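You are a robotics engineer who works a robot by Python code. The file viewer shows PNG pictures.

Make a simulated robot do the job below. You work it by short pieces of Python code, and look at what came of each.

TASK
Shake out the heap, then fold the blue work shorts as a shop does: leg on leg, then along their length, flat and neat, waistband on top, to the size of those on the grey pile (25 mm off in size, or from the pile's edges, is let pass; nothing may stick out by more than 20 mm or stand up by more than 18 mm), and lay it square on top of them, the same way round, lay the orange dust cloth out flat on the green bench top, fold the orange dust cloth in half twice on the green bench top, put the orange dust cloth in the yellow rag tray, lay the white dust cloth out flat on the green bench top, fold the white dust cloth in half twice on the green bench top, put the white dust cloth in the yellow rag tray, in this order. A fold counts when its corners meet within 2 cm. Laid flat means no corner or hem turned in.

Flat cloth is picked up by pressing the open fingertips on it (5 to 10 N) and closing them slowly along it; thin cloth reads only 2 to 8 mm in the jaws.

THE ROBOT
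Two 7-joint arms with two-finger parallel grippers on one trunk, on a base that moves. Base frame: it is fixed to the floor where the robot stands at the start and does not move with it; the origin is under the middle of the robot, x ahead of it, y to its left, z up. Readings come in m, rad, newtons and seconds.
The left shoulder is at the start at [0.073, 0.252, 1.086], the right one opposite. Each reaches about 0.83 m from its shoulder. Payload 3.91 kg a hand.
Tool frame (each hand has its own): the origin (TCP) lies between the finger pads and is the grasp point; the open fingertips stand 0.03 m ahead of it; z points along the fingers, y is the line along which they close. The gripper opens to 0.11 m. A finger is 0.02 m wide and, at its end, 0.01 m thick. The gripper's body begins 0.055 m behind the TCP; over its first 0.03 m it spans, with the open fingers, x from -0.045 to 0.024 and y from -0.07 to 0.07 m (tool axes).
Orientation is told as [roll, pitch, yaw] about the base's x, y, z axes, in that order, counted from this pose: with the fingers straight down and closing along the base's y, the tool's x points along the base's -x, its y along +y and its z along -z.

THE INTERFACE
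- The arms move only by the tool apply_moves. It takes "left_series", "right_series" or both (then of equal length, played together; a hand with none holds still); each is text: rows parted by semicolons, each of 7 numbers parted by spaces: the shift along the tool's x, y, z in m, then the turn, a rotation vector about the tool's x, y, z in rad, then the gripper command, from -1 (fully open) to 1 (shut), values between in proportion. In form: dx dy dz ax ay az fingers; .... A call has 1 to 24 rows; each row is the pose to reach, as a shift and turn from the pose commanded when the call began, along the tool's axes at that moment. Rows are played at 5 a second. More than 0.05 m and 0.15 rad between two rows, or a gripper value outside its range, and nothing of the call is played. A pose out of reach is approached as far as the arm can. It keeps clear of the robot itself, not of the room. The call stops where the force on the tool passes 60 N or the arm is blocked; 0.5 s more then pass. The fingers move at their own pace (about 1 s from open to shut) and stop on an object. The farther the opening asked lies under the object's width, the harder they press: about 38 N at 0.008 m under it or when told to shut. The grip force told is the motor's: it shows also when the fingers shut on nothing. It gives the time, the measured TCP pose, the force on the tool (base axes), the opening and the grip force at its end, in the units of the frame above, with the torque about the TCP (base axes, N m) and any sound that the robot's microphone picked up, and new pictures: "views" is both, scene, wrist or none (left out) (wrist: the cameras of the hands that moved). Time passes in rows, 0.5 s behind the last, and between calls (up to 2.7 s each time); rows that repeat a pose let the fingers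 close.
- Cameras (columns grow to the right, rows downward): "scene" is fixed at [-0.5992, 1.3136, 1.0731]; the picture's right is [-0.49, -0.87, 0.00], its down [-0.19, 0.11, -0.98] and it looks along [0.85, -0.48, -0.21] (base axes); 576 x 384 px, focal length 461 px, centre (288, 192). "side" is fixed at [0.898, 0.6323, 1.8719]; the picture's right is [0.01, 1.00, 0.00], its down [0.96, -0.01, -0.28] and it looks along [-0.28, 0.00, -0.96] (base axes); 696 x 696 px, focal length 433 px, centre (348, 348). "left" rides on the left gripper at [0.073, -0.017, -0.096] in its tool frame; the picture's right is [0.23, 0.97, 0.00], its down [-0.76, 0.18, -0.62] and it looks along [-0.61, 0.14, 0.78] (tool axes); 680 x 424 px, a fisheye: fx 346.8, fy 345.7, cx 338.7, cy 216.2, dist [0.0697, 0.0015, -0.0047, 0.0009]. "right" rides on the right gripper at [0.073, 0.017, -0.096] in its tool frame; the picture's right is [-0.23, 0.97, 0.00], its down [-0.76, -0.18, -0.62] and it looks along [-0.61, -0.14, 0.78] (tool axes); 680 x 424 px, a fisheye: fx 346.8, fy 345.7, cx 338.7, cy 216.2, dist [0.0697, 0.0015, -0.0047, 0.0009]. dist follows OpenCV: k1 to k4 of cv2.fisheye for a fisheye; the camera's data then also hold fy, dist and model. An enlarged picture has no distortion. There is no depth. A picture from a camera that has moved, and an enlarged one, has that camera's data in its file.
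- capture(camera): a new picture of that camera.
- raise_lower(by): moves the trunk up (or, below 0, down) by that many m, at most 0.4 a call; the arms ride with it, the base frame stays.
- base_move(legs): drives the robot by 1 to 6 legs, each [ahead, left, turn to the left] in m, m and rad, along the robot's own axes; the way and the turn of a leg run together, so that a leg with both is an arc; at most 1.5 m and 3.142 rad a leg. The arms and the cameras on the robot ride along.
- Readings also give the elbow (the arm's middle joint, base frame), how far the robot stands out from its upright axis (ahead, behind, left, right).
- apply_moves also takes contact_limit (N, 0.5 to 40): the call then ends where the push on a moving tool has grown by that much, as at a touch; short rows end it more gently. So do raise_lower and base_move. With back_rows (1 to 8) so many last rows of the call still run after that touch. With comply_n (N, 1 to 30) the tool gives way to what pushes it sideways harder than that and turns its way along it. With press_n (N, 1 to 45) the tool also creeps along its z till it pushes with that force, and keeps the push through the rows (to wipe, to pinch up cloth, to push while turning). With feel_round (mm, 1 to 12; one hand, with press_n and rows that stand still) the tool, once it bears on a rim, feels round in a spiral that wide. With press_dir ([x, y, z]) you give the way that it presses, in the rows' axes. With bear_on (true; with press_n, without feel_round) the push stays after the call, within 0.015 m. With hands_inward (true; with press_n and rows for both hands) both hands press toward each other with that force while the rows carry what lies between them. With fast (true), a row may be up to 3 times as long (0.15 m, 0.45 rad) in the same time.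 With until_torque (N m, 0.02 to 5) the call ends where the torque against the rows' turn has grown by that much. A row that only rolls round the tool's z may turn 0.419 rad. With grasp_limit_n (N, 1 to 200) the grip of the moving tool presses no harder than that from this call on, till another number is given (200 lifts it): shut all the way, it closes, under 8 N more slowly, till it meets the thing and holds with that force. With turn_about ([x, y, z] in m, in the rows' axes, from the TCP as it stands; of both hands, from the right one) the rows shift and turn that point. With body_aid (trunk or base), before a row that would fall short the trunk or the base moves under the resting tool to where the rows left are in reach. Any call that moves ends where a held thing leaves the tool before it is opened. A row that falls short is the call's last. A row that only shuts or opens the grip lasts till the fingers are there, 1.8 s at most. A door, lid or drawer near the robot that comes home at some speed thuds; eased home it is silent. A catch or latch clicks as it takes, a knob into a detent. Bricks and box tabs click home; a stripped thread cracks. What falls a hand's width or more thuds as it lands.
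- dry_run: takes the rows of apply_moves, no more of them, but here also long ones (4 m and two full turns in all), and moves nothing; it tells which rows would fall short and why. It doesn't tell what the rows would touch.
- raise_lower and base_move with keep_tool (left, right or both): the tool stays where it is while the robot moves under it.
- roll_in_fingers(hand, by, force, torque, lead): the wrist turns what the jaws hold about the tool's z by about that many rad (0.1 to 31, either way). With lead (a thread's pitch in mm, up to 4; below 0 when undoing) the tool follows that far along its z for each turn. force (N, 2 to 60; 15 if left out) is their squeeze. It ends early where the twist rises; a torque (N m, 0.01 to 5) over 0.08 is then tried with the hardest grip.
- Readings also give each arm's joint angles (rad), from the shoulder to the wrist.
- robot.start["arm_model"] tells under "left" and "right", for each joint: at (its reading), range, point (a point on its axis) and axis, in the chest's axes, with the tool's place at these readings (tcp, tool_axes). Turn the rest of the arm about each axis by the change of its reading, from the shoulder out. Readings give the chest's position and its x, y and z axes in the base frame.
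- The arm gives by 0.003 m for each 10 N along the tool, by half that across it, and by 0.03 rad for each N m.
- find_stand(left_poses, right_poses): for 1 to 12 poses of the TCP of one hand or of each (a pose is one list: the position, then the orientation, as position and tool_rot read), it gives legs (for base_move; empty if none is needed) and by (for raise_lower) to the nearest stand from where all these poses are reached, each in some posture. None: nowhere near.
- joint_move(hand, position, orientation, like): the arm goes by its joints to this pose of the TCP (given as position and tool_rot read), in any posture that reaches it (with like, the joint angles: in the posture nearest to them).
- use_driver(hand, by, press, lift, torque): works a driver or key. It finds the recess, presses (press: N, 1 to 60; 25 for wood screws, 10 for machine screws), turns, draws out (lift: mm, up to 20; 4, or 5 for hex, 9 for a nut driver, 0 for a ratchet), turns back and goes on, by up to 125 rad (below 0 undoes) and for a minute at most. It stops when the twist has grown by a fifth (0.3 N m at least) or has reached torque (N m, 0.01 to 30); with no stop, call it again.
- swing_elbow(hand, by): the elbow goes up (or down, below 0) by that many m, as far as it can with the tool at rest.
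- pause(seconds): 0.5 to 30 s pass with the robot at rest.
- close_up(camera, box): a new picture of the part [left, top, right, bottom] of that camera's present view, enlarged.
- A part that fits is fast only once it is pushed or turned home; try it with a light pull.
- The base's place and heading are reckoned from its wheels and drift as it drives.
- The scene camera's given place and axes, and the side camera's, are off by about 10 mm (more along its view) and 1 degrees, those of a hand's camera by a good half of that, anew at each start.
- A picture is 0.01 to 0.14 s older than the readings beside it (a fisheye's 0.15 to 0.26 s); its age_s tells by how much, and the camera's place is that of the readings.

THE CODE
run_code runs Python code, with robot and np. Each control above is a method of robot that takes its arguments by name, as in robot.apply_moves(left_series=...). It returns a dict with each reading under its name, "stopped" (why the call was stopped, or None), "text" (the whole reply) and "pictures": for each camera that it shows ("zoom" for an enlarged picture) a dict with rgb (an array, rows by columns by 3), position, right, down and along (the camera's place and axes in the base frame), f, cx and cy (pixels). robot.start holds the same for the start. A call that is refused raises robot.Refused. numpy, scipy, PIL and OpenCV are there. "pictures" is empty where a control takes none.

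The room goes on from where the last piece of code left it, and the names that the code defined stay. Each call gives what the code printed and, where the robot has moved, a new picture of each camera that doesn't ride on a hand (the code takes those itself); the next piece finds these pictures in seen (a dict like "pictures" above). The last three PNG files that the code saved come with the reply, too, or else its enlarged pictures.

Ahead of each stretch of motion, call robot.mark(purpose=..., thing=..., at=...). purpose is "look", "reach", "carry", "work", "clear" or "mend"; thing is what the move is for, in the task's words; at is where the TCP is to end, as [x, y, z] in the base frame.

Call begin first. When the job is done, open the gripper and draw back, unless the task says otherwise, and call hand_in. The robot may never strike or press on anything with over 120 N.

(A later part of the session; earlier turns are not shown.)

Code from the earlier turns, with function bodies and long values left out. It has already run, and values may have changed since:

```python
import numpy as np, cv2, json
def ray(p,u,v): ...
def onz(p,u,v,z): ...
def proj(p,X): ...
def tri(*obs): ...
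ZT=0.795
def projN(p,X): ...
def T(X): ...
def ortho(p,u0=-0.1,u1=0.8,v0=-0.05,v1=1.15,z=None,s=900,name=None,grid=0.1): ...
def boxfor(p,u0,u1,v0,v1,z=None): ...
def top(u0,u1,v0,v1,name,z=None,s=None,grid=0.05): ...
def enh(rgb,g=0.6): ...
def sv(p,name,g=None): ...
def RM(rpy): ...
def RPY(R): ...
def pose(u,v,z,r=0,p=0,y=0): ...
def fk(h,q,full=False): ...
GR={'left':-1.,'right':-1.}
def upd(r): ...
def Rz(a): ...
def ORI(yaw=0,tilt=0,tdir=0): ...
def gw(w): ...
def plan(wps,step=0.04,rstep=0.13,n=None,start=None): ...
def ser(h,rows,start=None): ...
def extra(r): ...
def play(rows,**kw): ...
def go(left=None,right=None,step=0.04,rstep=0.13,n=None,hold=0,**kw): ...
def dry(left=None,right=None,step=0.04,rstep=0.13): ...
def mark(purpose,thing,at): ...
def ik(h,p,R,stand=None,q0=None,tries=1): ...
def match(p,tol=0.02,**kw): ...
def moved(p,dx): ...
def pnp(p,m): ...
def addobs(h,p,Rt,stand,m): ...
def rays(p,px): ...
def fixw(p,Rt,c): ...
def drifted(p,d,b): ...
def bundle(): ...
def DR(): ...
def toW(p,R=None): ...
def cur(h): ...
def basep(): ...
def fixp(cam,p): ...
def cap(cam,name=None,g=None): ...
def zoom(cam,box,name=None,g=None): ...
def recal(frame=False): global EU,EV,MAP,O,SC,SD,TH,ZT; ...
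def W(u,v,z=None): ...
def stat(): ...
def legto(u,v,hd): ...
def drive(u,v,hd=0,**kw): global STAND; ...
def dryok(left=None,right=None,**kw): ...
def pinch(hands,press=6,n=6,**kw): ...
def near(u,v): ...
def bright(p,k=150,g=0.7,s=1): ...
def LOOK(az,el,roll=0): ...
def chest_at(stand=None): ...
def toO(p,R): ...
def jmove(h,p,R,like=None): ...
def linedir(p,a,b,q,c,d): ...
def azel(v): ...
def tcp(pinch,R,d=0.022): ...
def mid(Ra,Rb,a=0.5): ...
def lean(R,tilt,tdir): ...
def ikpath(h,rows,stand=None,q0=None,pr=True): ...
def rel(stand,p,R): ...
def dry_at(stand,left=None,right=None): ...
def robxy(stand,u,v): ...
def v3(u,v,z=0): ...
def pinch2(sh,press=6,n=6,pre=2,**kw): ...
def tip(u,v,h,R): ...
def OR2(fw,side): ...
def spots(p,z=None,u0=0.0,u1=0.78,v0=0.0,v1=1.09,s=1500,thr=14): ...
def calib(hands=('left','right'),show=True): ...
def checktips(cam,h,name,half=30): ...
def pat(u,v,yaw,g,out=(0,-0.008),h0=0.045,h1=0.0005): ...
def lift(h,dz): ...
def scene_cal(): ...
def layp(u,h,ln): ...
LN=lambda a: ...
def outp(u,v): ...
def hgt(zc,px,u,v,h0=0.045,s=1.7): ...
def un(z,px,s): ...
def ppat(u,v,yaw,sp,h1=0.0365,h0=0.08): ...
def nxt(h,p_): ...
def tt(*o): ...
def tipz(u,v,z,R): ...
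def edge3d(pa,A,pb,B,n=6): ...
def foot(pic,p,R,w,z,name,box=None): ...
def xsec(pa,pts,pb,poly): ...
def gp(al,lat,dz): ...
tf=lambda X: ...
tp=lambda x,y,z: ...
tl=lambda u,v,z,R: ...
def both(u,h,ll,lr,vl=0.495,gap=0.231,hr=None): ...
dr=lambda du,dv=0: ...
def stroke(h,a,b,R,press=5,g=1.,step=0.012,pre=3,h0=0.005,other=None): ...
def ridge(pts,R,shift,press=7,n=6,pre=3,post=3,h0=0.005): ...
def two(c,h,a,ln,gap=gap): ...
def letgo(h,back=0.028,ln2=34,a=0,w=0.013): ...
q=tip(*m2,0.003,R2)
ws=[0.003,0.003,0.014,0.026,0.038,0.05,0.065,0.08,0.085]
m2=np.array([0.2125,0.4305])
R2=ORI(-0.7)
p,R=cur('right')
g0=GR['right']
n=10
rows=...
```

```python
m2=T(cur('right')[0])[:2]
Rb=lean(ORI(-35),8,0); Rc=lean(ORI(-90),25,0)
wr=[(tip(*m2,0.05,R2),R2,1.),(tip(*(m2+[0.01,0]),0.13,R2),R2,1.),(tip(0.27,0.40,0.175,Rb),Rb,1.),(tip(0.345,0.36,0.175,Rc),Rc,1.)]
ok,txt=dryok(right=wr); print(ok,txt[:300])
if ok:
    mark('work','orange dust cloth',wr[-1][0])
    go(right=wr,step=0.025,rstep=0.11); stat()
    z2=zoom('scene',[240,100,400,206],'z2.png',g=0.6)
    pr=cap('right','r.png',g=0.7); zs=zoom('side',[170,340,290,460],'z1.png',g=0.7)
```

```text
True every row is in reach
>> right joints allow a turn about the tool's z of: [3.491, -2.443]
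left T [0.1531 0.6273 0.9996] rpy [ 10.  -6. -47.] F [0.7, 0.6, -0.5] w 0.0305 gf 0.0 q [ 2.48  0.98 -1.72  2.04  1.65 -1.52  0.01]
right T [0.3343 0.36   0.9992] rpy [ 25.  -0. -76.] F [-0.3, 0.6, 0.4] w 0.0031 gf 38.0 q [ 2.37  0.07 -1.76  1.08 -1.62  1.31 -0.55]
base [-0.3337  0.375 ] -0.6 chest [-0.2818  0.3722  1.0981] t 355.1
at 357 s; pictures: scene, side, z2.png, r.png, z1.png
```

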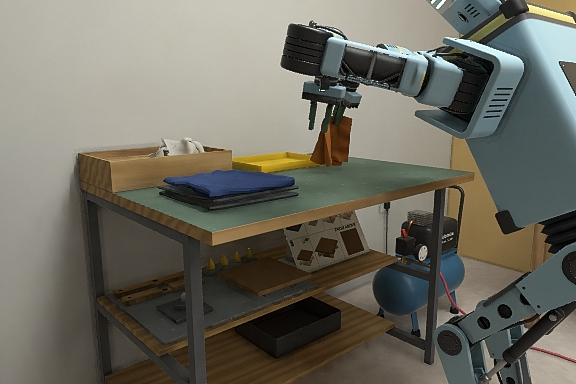

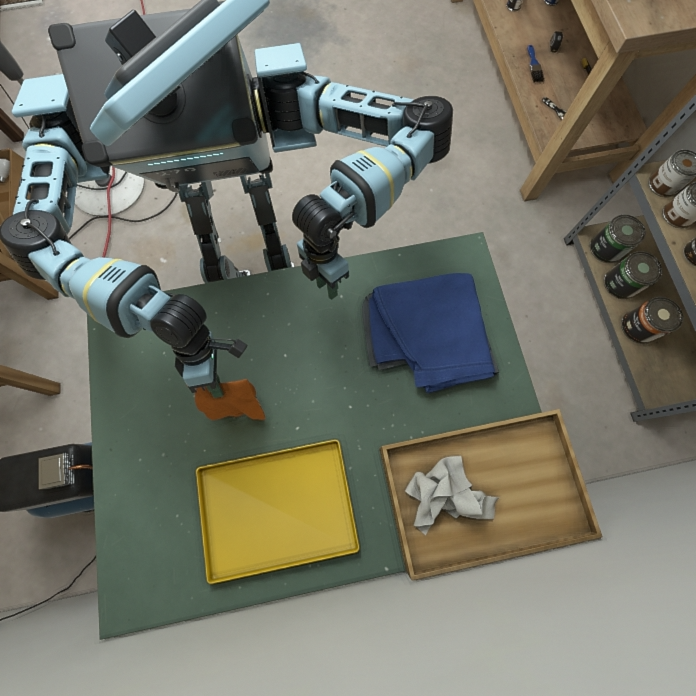

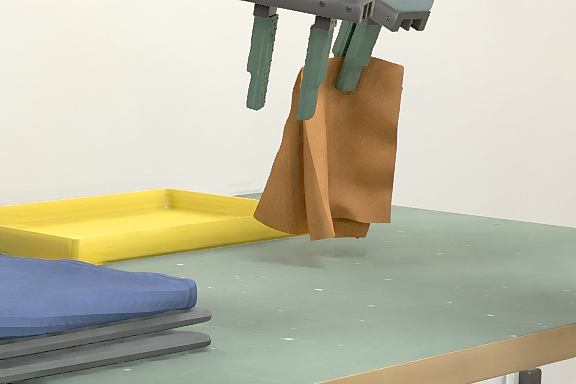

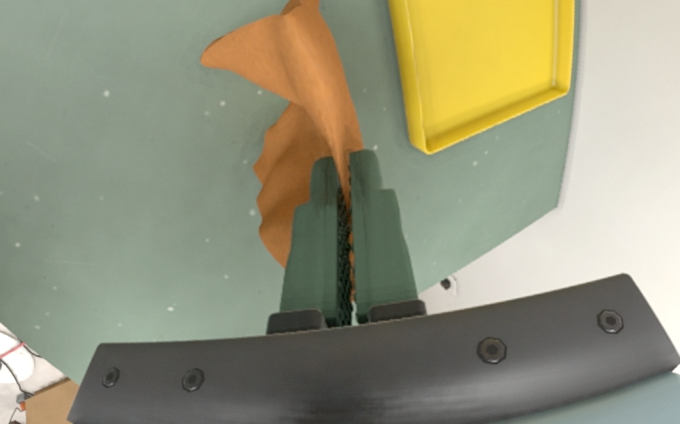

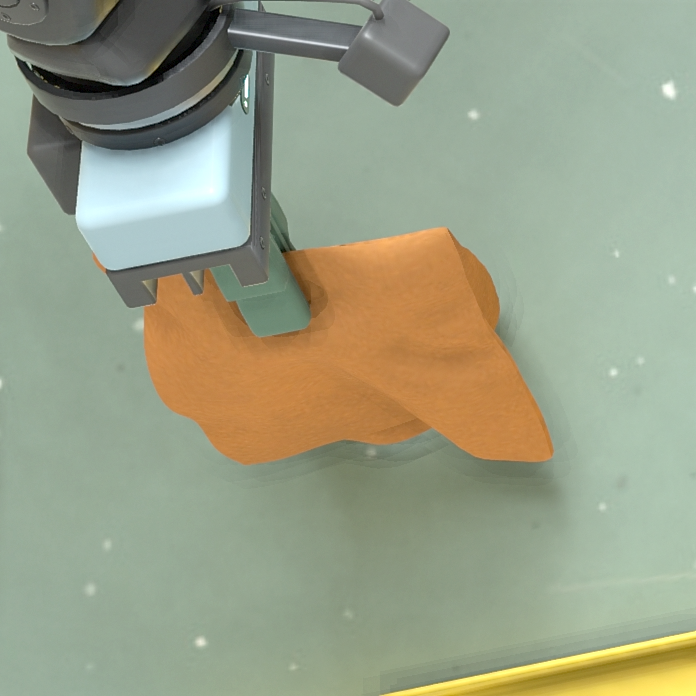

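```python
def one(u,v,h,ln,a=0):
    R=lean(ORI(-90+a),ln,a); return (tip(u,v,h,R),R,1.)
wr=[one(0.342,0.36,0.152,36),one(0.30,0.36,0.135,42),one(0.245,0.36,0.11,45),one(0.19,0.36,0.07,45),one(0.15,0.36,0.035,45),one(0.125,0.36,0.016,45)]
ok,txt=dryok(right=wr); print(ok,txt[:300])
if ok:
    mark('work','orange dust cloth',wr[-1][0])
    go(right=wr,step=0.022,hold=1); stat()
    z2=zoom('scene',[310,150,410,200],'z2.png',g=0.6)
    pr=cap('right','r.png',g=0.7); zt=top(0.04,0.34,0.22,0.52,'t.png',grid=0.02)
```

```text
True every row is in reach
>> right joints allow a turn about the tool's z of: [2.967, -1.571]
left T [0.1531 0.6273 0.9995] rpy [ 10.  -6. -47.] F [-0.4, 0.7, -0.7] w 0.0305 gf 0.1 q [ 2.46  0.98 -1.73  2.04  1.63 -1.51  0.01]
right T [0.103  0.3628 0.8366] rpy [ 45.   0. -76.] F [0.8, -0.8, -0.4] w 0.0031 gf 38.0 q [ 2.2   0.11 -2.08  2.14 -2.44  1.54  0.65]
base [-0.3337  0.3751] -0.6 chest [-0.282   0.3733  1.1065] t 359.9
at 360 s; pictures: scene, side, z2.png, r.png, t.png
```

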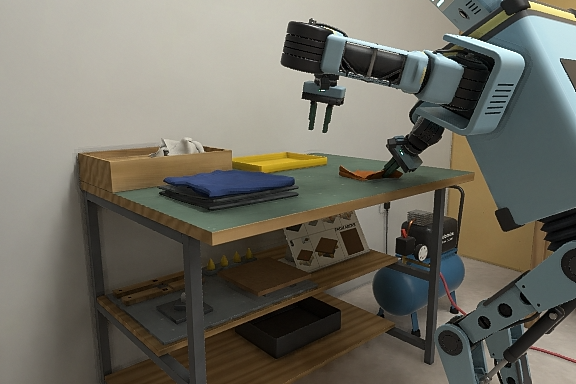

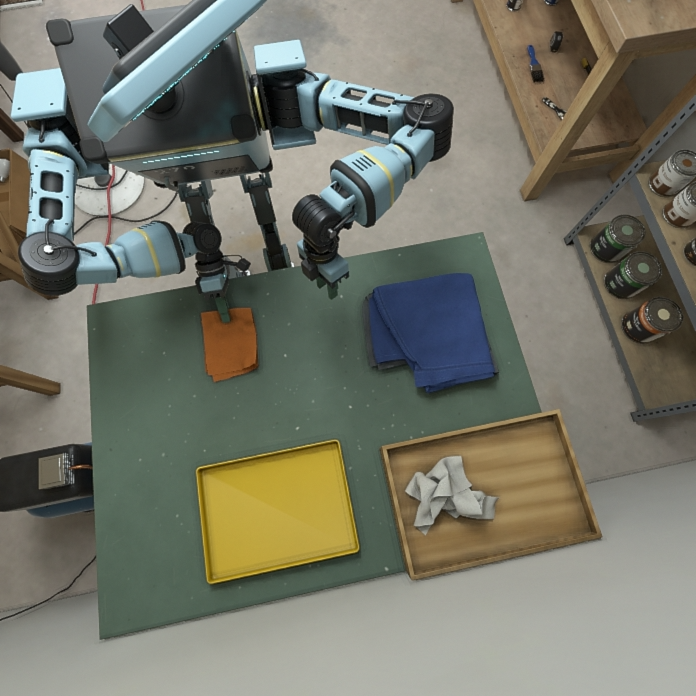

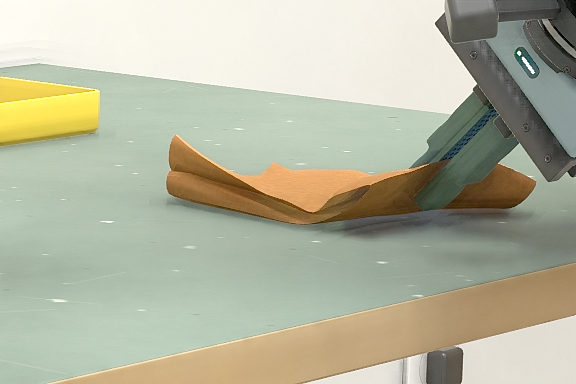

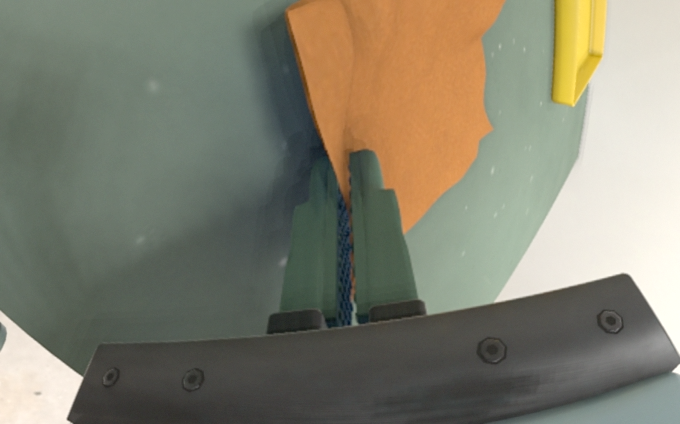

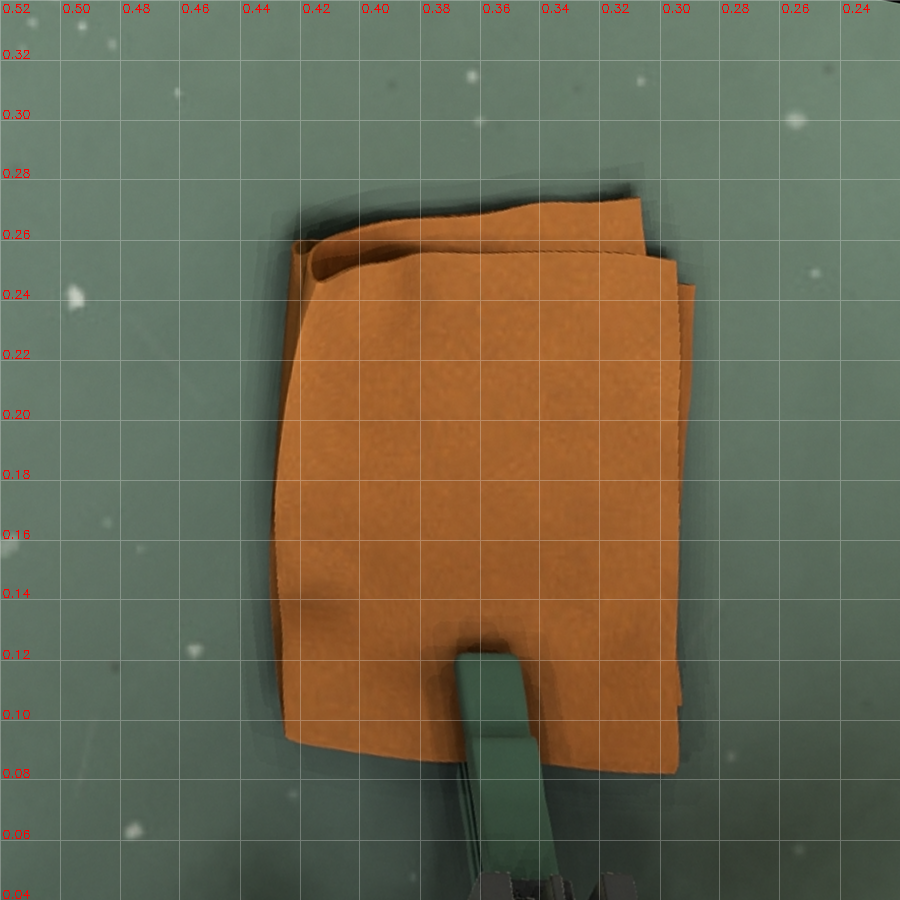

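```python
p,R=cur('right'); t=T(p+0.03*R[:,2]); Rz_=lean(ORI(-90),32,0); Ru=lean(ORI(-90),12,0)
wr=[(p+[0,0,0.002],R,gw(0.013)),(tipz(t[0]-0.022,t[1],t[2]+0.003,R),R,gw(0.016)),(tipz(t[0]-0.052,t[1],t[2]+0.008,Rz_),Rz_,gw(0.016)),(tip(0.06,0.35,0.06,Ru),Ru,gw(0.016))]
ok,txt=dryok(right=wr); print(ok,txt[:300])
if ok:
    mark('clear','orange dust cloth',wr[-1][0])
    go(right=wr,step=0.014); stat()
    z2=zoom('scene',[310,150,410,200],'z2.png',g=0.6)
    pr=cap('right','r.png',g=0.7); zt=top(0.04,0.34,0.22,0.52,'t.png',grid=0.02)
```

```text
True every row is in reach
>> right joints allow a turn about the tool's z of: [2.793, -3.316]
left T [0.1547 0.6278 1.001 ] rpy [ 10.  -6. -47.] F [-0.7, -0.4, -0.6] w 0.0305 gf 0.0 q [ 2.48  0.98 -1.72  2.04  1.64 -1.52  0.01]
right T [0.0546 0.3481 0.8906] rpy [ 12.   0. -76.] F [-0.5, 0.2, -0.8] w 0.0148 gf 0.1 q [ 2.26  0.29 -1.76  2.13 -1.73  1.42  0.28]
base [-0.3337  0.375 ] -0.6 chest [-0.2807  0.3737  1.1   ] t 361.9
at 362 s; pictures: scene, side, z2.png, r.png, t.png
```

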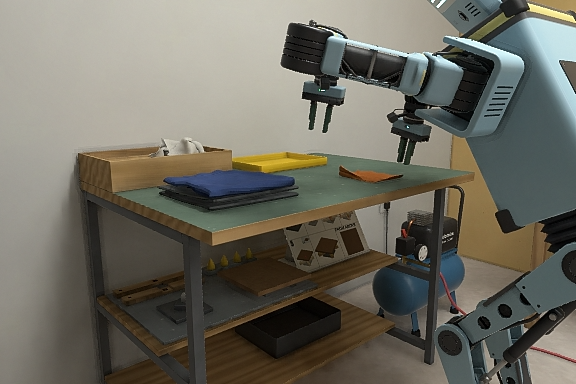

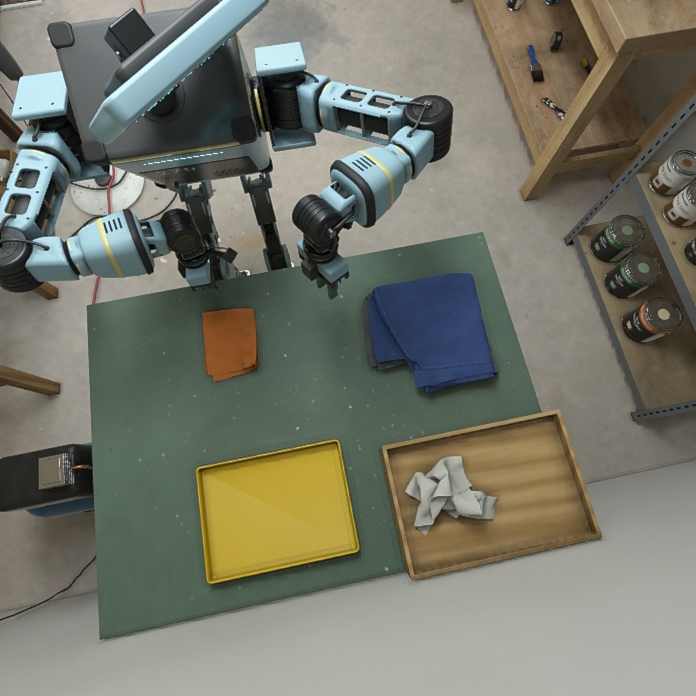

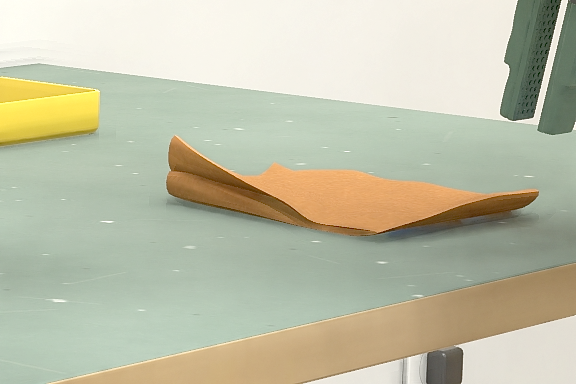

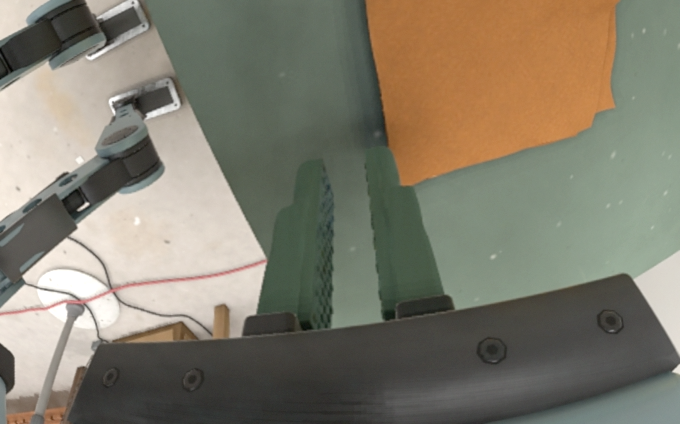

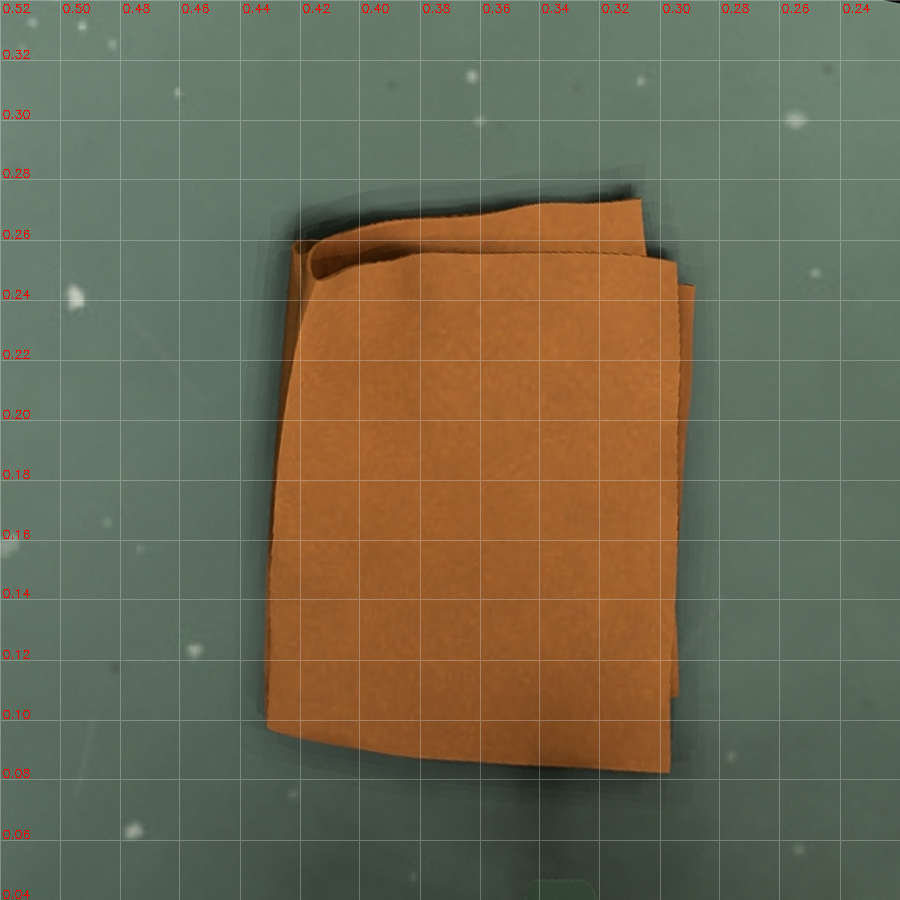

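```python
RAn=lean(ORI(-5.5),1.0,90); RD=ORI(-90)
an=np.array([0.0855,0.3585]); d0=np.array([0.2715,0.3245])
p,R=cur('right'); pl_,Rl_=cur('left')
wr=[(tip(0.16,0.29,0.075,RD),RD,1.),(tip(*d0,0.04,RD),RD,1.),(tip(*d0,0.035,RD),RD,1.)]
wl=[(tip(0.14,0.60,0.15,mid(Rl_,RAn,0.2)),mid(Rl_,RAn,0.2),gw(0.04)),(tip(0.10,0.47,0.09,mid(Rl_,RAn,0.7)),mid(Rl_,RAn,0.7),gw(0.07)),(tip(*an,0.035,RAn),RAn,gw(0.088))]
ok,txt=dryok(left=wl+[(tip(*an,0.003,RAn),RAn,None)]*2,right=wr+[(tip(*d0,0.003,RD),RD,1.),(tip(*(d0+[-0.017,-0.02]),0.003,RD),RD,1.)]); print(ok,txt[:300])
if ok:
    mark('mend','orange dust cloth',tip(*d0,0.003,RD))
    go(left=wl,right=wr,hold=1); stat()
    z=zoom('left',[130,0,530,330]); p,R=cur('left'); foot(z,p,R,0.088,ZT+0.006,'left.png')
    z=zoom('right',[220,30,460,230]); p,R=cur('right'); foot(z,p,R,0.0,ZT+0.006,'right.png')
```

```text
True every row is in reach
>> left joints allow a turn about the tool's z of: [4.538, -1.396] | right joints allow a turn about the tool's z of: [3.665, -2.269]
left T [0.0859 0.3599 0.8646] rpy [1. 0. 9.] F [-0.6, 0.4, -0.7] w 0.0884 gf 0.1 q [ 2.21  0.2  -1.8   1.82  1.63 -1.36  1.52]
right T [0.2711 0.3252 0.8663] rpy [  0.   0. -76.] F [0.7, -0.5, 0.5] w 0.0001 gf 29.3 q [ 2.12  0.15 -1.73  1.1  -1.48  1.43 -0.64]
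base [-0.3337  0.3751] -0.6 chest [-0.2819  0.3736  1.1041] t 364.5
at 365 s; pictures: scene, side, left.png, right.png
```

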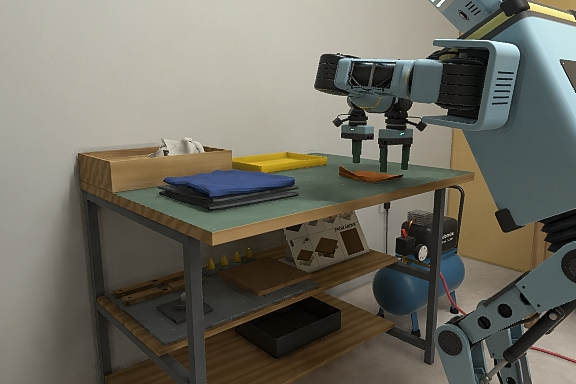

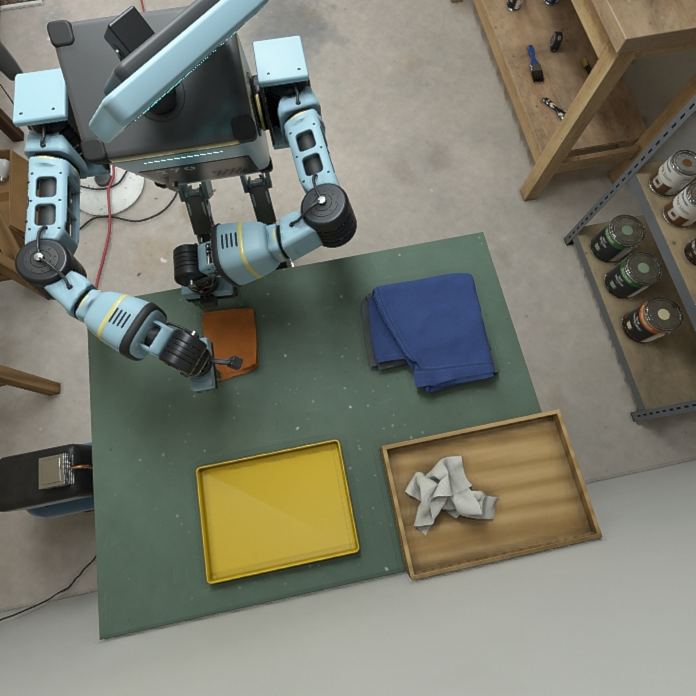

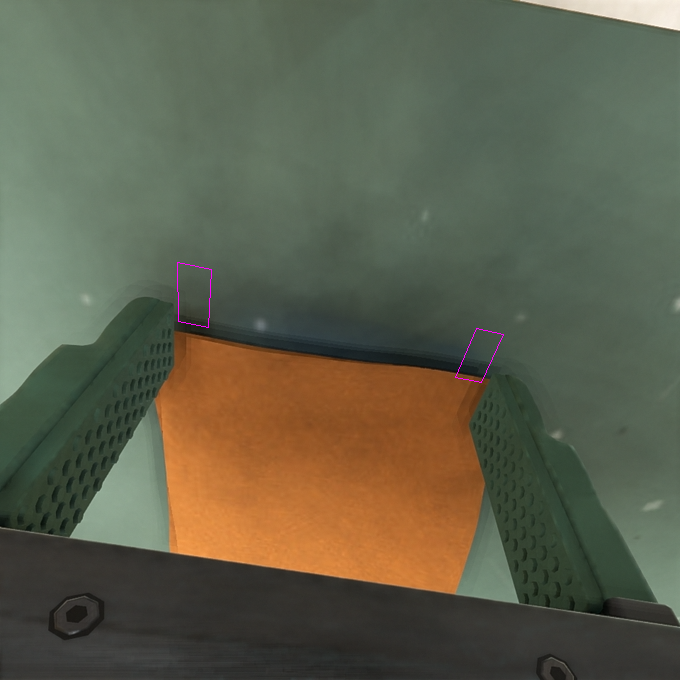

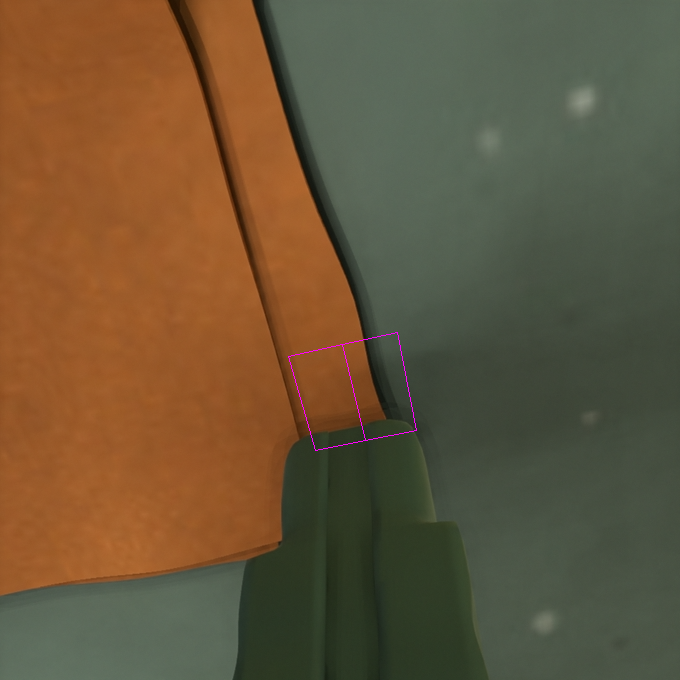

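```python
an=np.array([0.0945,0.3585]); d0=np.array([0.2725,0.3245])
go(left=[(tip(*an,0.007,RAn),RAn,None)],right=[(tip(*d0,0.012,RD),RD,1.)],step=0.015)
r=play({'left':[(tip(*an,0.005,RAn),RAn,GR['left'])]*4},press_n=8,bear_on=True)
r=stroke('right',d0,d0+[-0.016,-0.019],RD,press=5,step=0.005,pre=4,h0=0.005); stat()
z2=zoom('scene',[310,150,410,200],'z2.png',g=0.6)
pr=cap('right','r.png',g=0.7); pl=cap('left','l.png',g=0.7)
```

```text
>> left joints allow a turn about the tool's z of: [4.363, -1.571] | right joints allow a turn about the tool's z of: [3.665, -2.269]
>> left joints allow a turn about the tool's z of: [4.363, -1.396]
>> right joints allow a turn about the tool's z of: [3.665, -2.269]
left T [0.0932 0.3566 0.8328] rpy [ 1. -0.  8.] F [1.2, -0.5, 8.7] w 0.0882 gf 0.0 q [ 2.15  0.18 -1.83  1.78  1.56 -1.32  1.51]
right T [0.256  0.3065 0.8327] rpy [  0.   0. -76.] F [0.5, 1.4, 6.0] w 0.0001 gf 29.7 q [ 2.07  0.22 -1.76  1.21 -1.52  1.38 -0.6 ]
base [-0.3337  0.3751] -0.6 chest [-0.2822  0.3725  1.103 ] t 368.5
at 369 s; pictures: scene, side, z2.png, r.png, l.png
```

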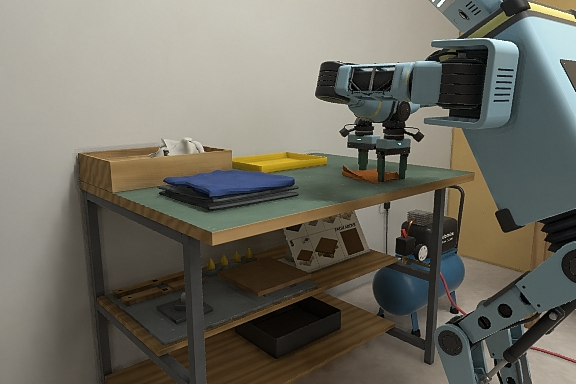

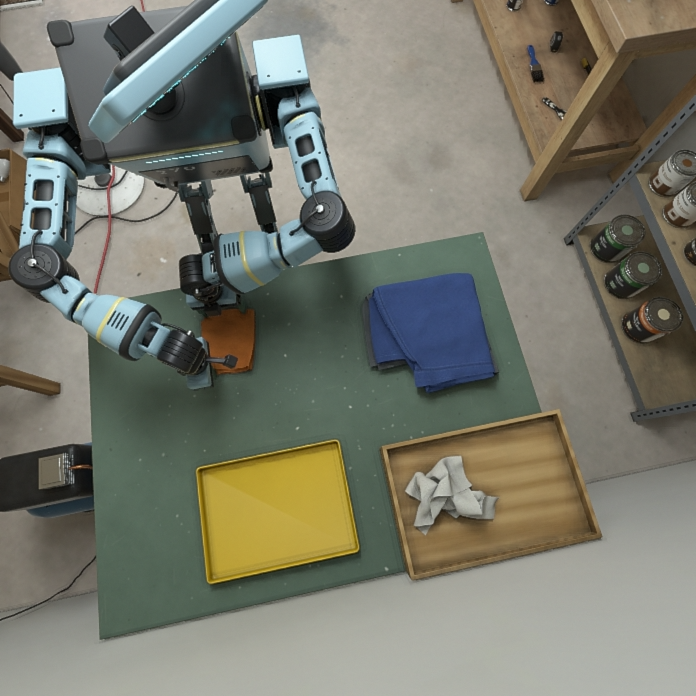

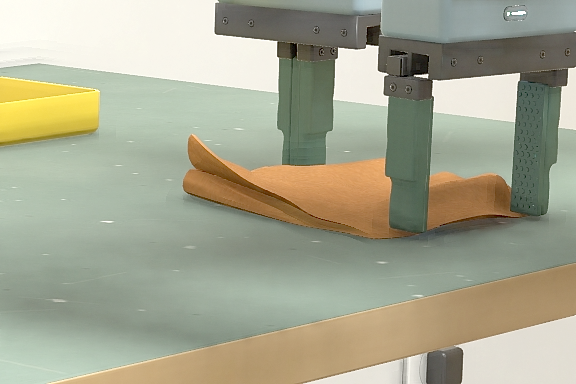

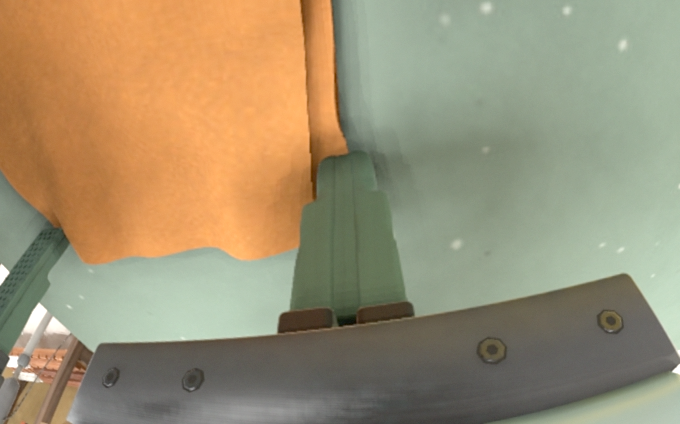

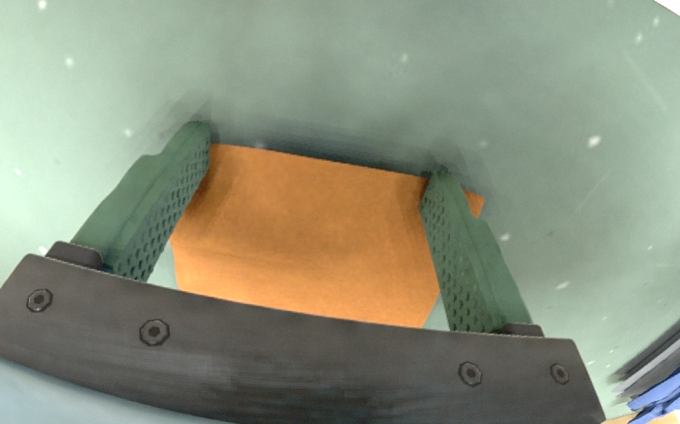

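```python
p,R=cur('right'); RD2=lean(ORI(-90),18,110)
go(right=[(p+[0,0,0.02],R,1.),(tip(0.245,0.27,0.06,RD2),RD2,1.)],step=0.02); stat()
z2=zoom('scene',[310,150,410,200],'z2.png',g=0.6)
pr=zoom('right',[120,0,480,260],'r.png',g=0.7); zt=top(0.04,0.34,0.22,0.52,'t.png',grid=0.02)
```

```text
>> right joints allow a turn about the tool's z of: [3.84, -2.269]
left T [0.0932 0.3568 0.8328] rpy [ 1. -0.  8.] F [0.6, -1.1, 7.7] w 0.0882 gf 0.1 q [ 2.15  0.18 -1.83  1.78  1.56 -1.32  1.51]
right T [0.2475 0.261  0.8876] rpy [ -6.  17. -77.] F [-0.9, -0.2, -0.5] w 0.0001 gf 29.1 q [ 2.06  0.46 -1.58  1.33 -1.32  1.38 -0.75]
base [-0.3337  0.3751] -0.6 chest [-0.282   0.3726  1.103 ] t 369.8
at 370 s; pictures: scene, side, z2.png, r.png, t.png
```

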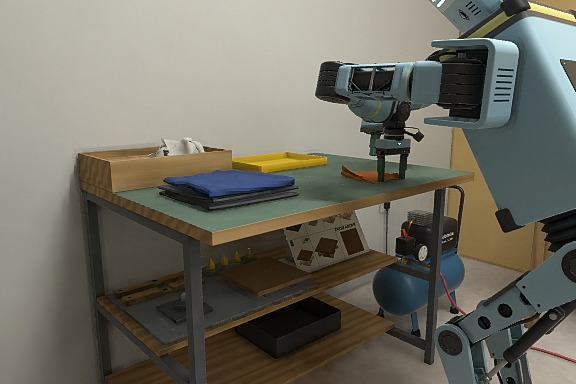

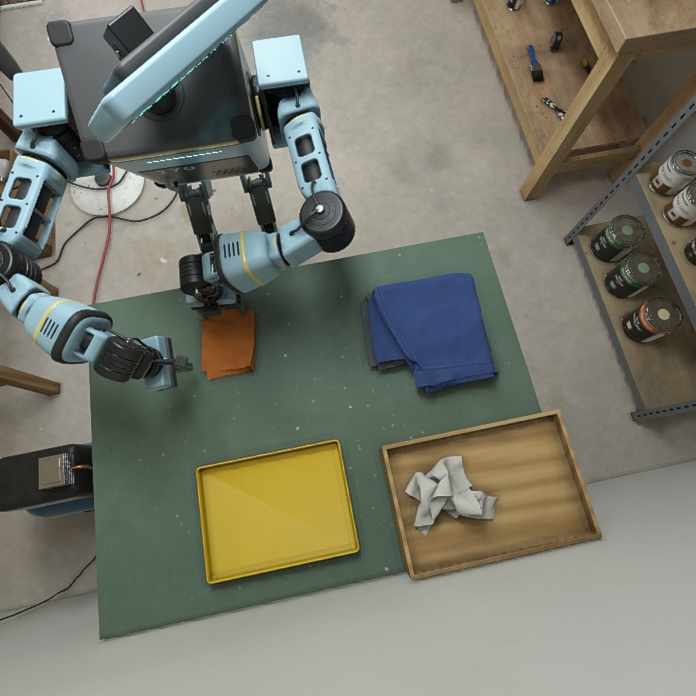

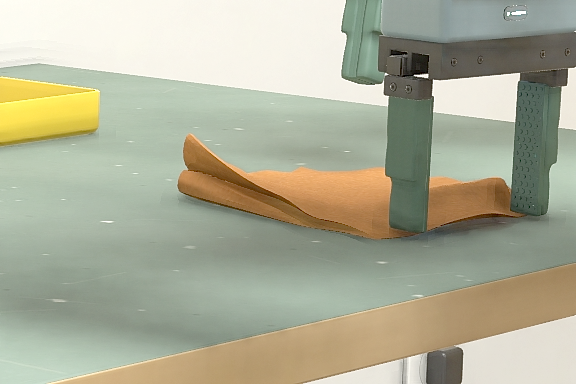

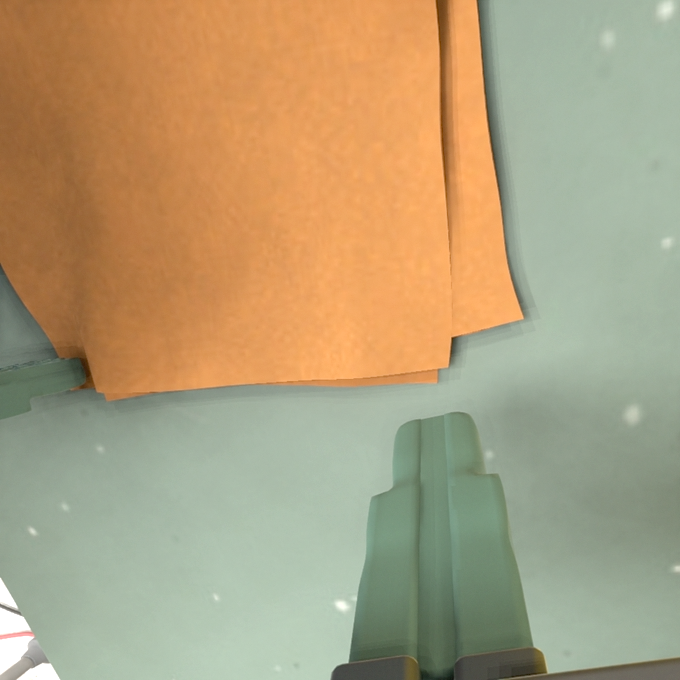

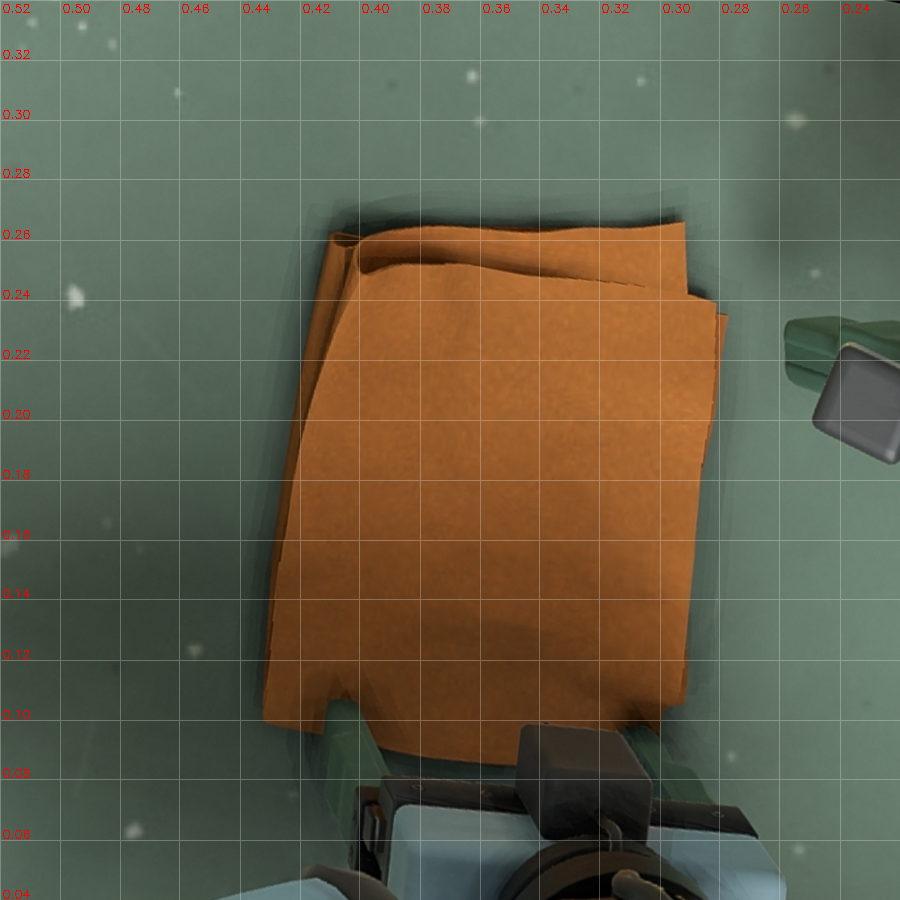

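```python
zs=zoom('side',[225,345,275,395]); z2=zoom('scene',[330,158,370,185],'z2.png',g=0.6); sv(zs,'z1.png',0.7)
pl_,Rl_=cur('left'); RLw=lean(ORI(0),35,-70)
RLp=ORI(-20)
lp=np.array([0.252,0.400])
wl=[(pl_+[0,0,0.03],Rl_,None),(tip(0.10,0.50,0.10,ORI(-5)),ORI(-5),gw(0.06)),(tip(0.14,0.62,0.16,RLw),RLw,gw(0.045))]
pr_,Rr_=cur('right')
wr=[(pr_+[0,0,0.005],Rr_,1.),(tip(0.25,0.33,0.08,mid(Rr_,RLp)),mid(Rr_,RLp),gw(0.02)),(tip(*lp,0.065,RLp),RLp,gw(0.034))]
ok,txt=dryok(left=wl,right=wr); print(ok,txt[:300])
if ok:
    mark('mend','orange dust cloth',tip(*lp,0.018,RLp))
    go(left=wl,right=wr,hold=1); stat()
    zr=zoom('right',[220,30,460,230],'right.png',g=0.7)
    z2=zoom('scene',[330,150,375,185],'z2.png',g=0.6)
```

```text
True every row is in reach
>> left joints allow a turn about the tool's z of: [3.665, -2.269] | right joints allow a turn about the tool's z of: [4.712, -1.222]
left T [0.1348 0.6372 0.9803] rpy [-33. -11.  17.] F [0.0, -0.7, 0.4] w 0.0453 gf 0.0 q [ 2.19  1.3  -1.54  2.07  1.92 -1.12  0.74]
right T [0.2528 0.3986 0.8958] rpy [-0.  0. -6.] F [0.3, -0.5, 0.5] w 0.034 gf 0.2 q [ 2.12 -0.03 -1.64  1.   -1.51  1.53 -1.78]
base [-0.3336  0.375 ] -0.6 chest [-0.2809  0.3716  1.1023] t 372.5
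at 373 s; pictures: scene, side, z1.png, right.png, z2.png
```

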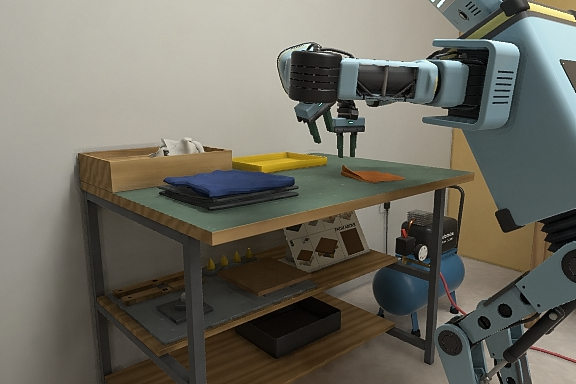

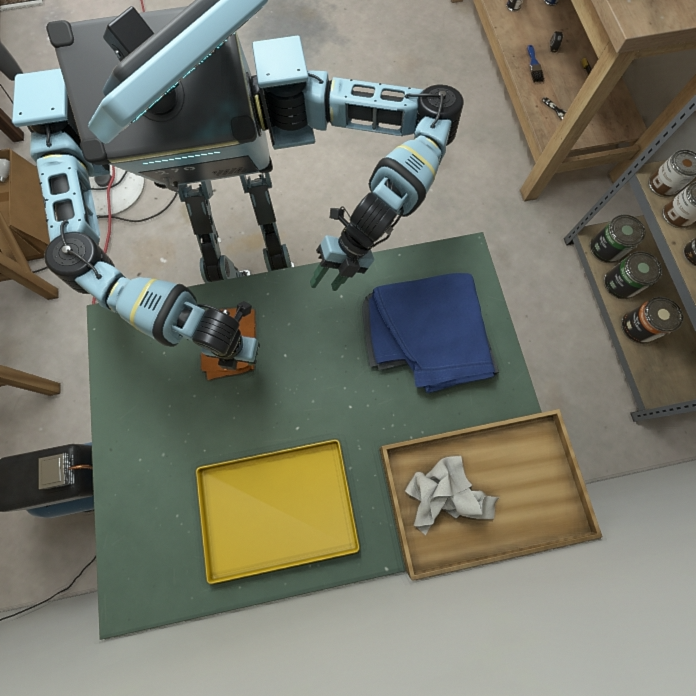

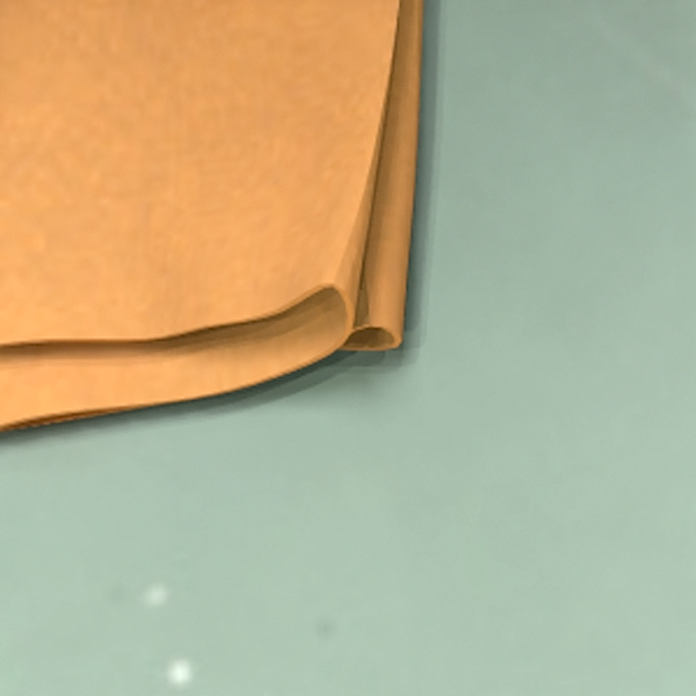

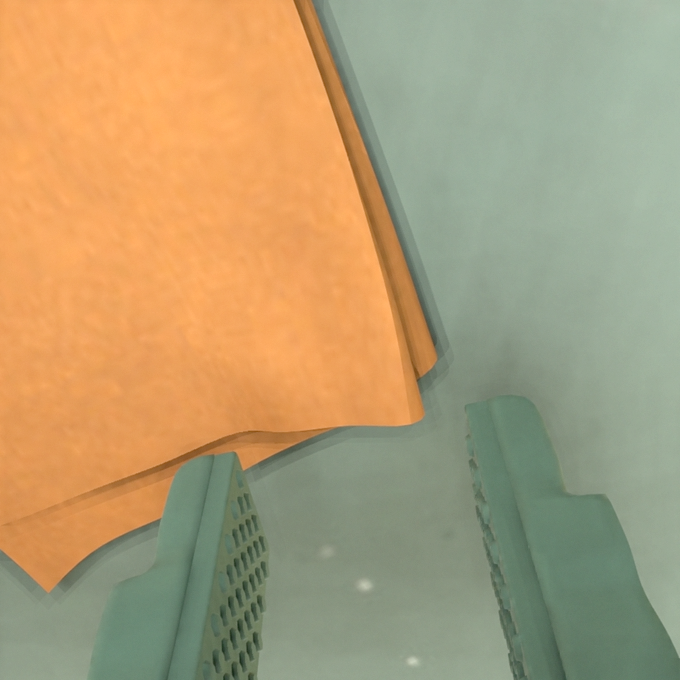

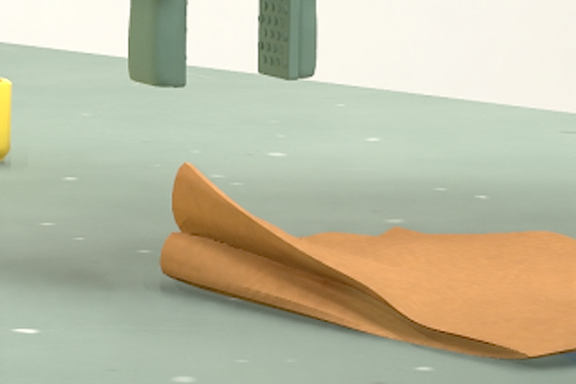

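```python
X,e=tri((zs,335,286),(zr,410,424),(z2,186,163)); print(T(X),e)
X2,e=tri((zs,400,345),(zr,438,358),(z2,163,266)); print(T(X2),e)
lp=T(X)[:2]+np.array([-0.011,0.003])
mark('mend','orange dust cloth',tip(*lp,0.015,RLp))
go(right=[(tip(*lp,0.04,RLp),RLp,gw(0.03)),(tip(*lp,0.015,RLp),RLp,gw(0.03))],step=0.015)
p,R=cur('right'); q=tip(*lp,0.015,RLp)
play({'right':[(q+[0,0,0.0003*i],RLp,g) for i,g in enumerate([gw(0.02),gw(0.01),1,1,1])]}); stat()
zr=zoom('right',[220,60,460,260],'right.png',g=0.7)
z2=zoom('scene',[330,150,375,185],'z2.png',g=0.6)
```

```text
[0.2598 0.4051 0.8408] [0.0020569767322138623, 0.001845192042308728, 0.0026855095515010787]
[0.2646 0.41   0.809 ] [0.0013206050101408102, 0.002701922026548116, 0.003180396122108192]
>> right joints allow a turn about the tool's z of: [4.712, -1.222]
>> right joints allow a turn about the tool's z of: [4.712, -1.222]
left T [0.1347 0.6377 0.9802] rpy [-33. -11.  17.] F [0.2, -0.3, -0.3] w 0.0453 gf 0.1 q [ 2.19  1.3  -1.54  2.07  1.92 -1.12  0.74]
right T [0.2482 0.4077 0.8463] rpy [ 0.  0. -6.] F [-1.0, -0.8, 1.1] w 0.0031 gf 13.7 q [ 2.05 -0.05 -1.68  0.98 -1.56  1.45 -1.78]
base [-0.3337  0.3751] -0.6 chest [-0.2811  0.3721  1.1023] t 380.3
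at 380 s; pictures: scene, side, right.png, z2.png
```

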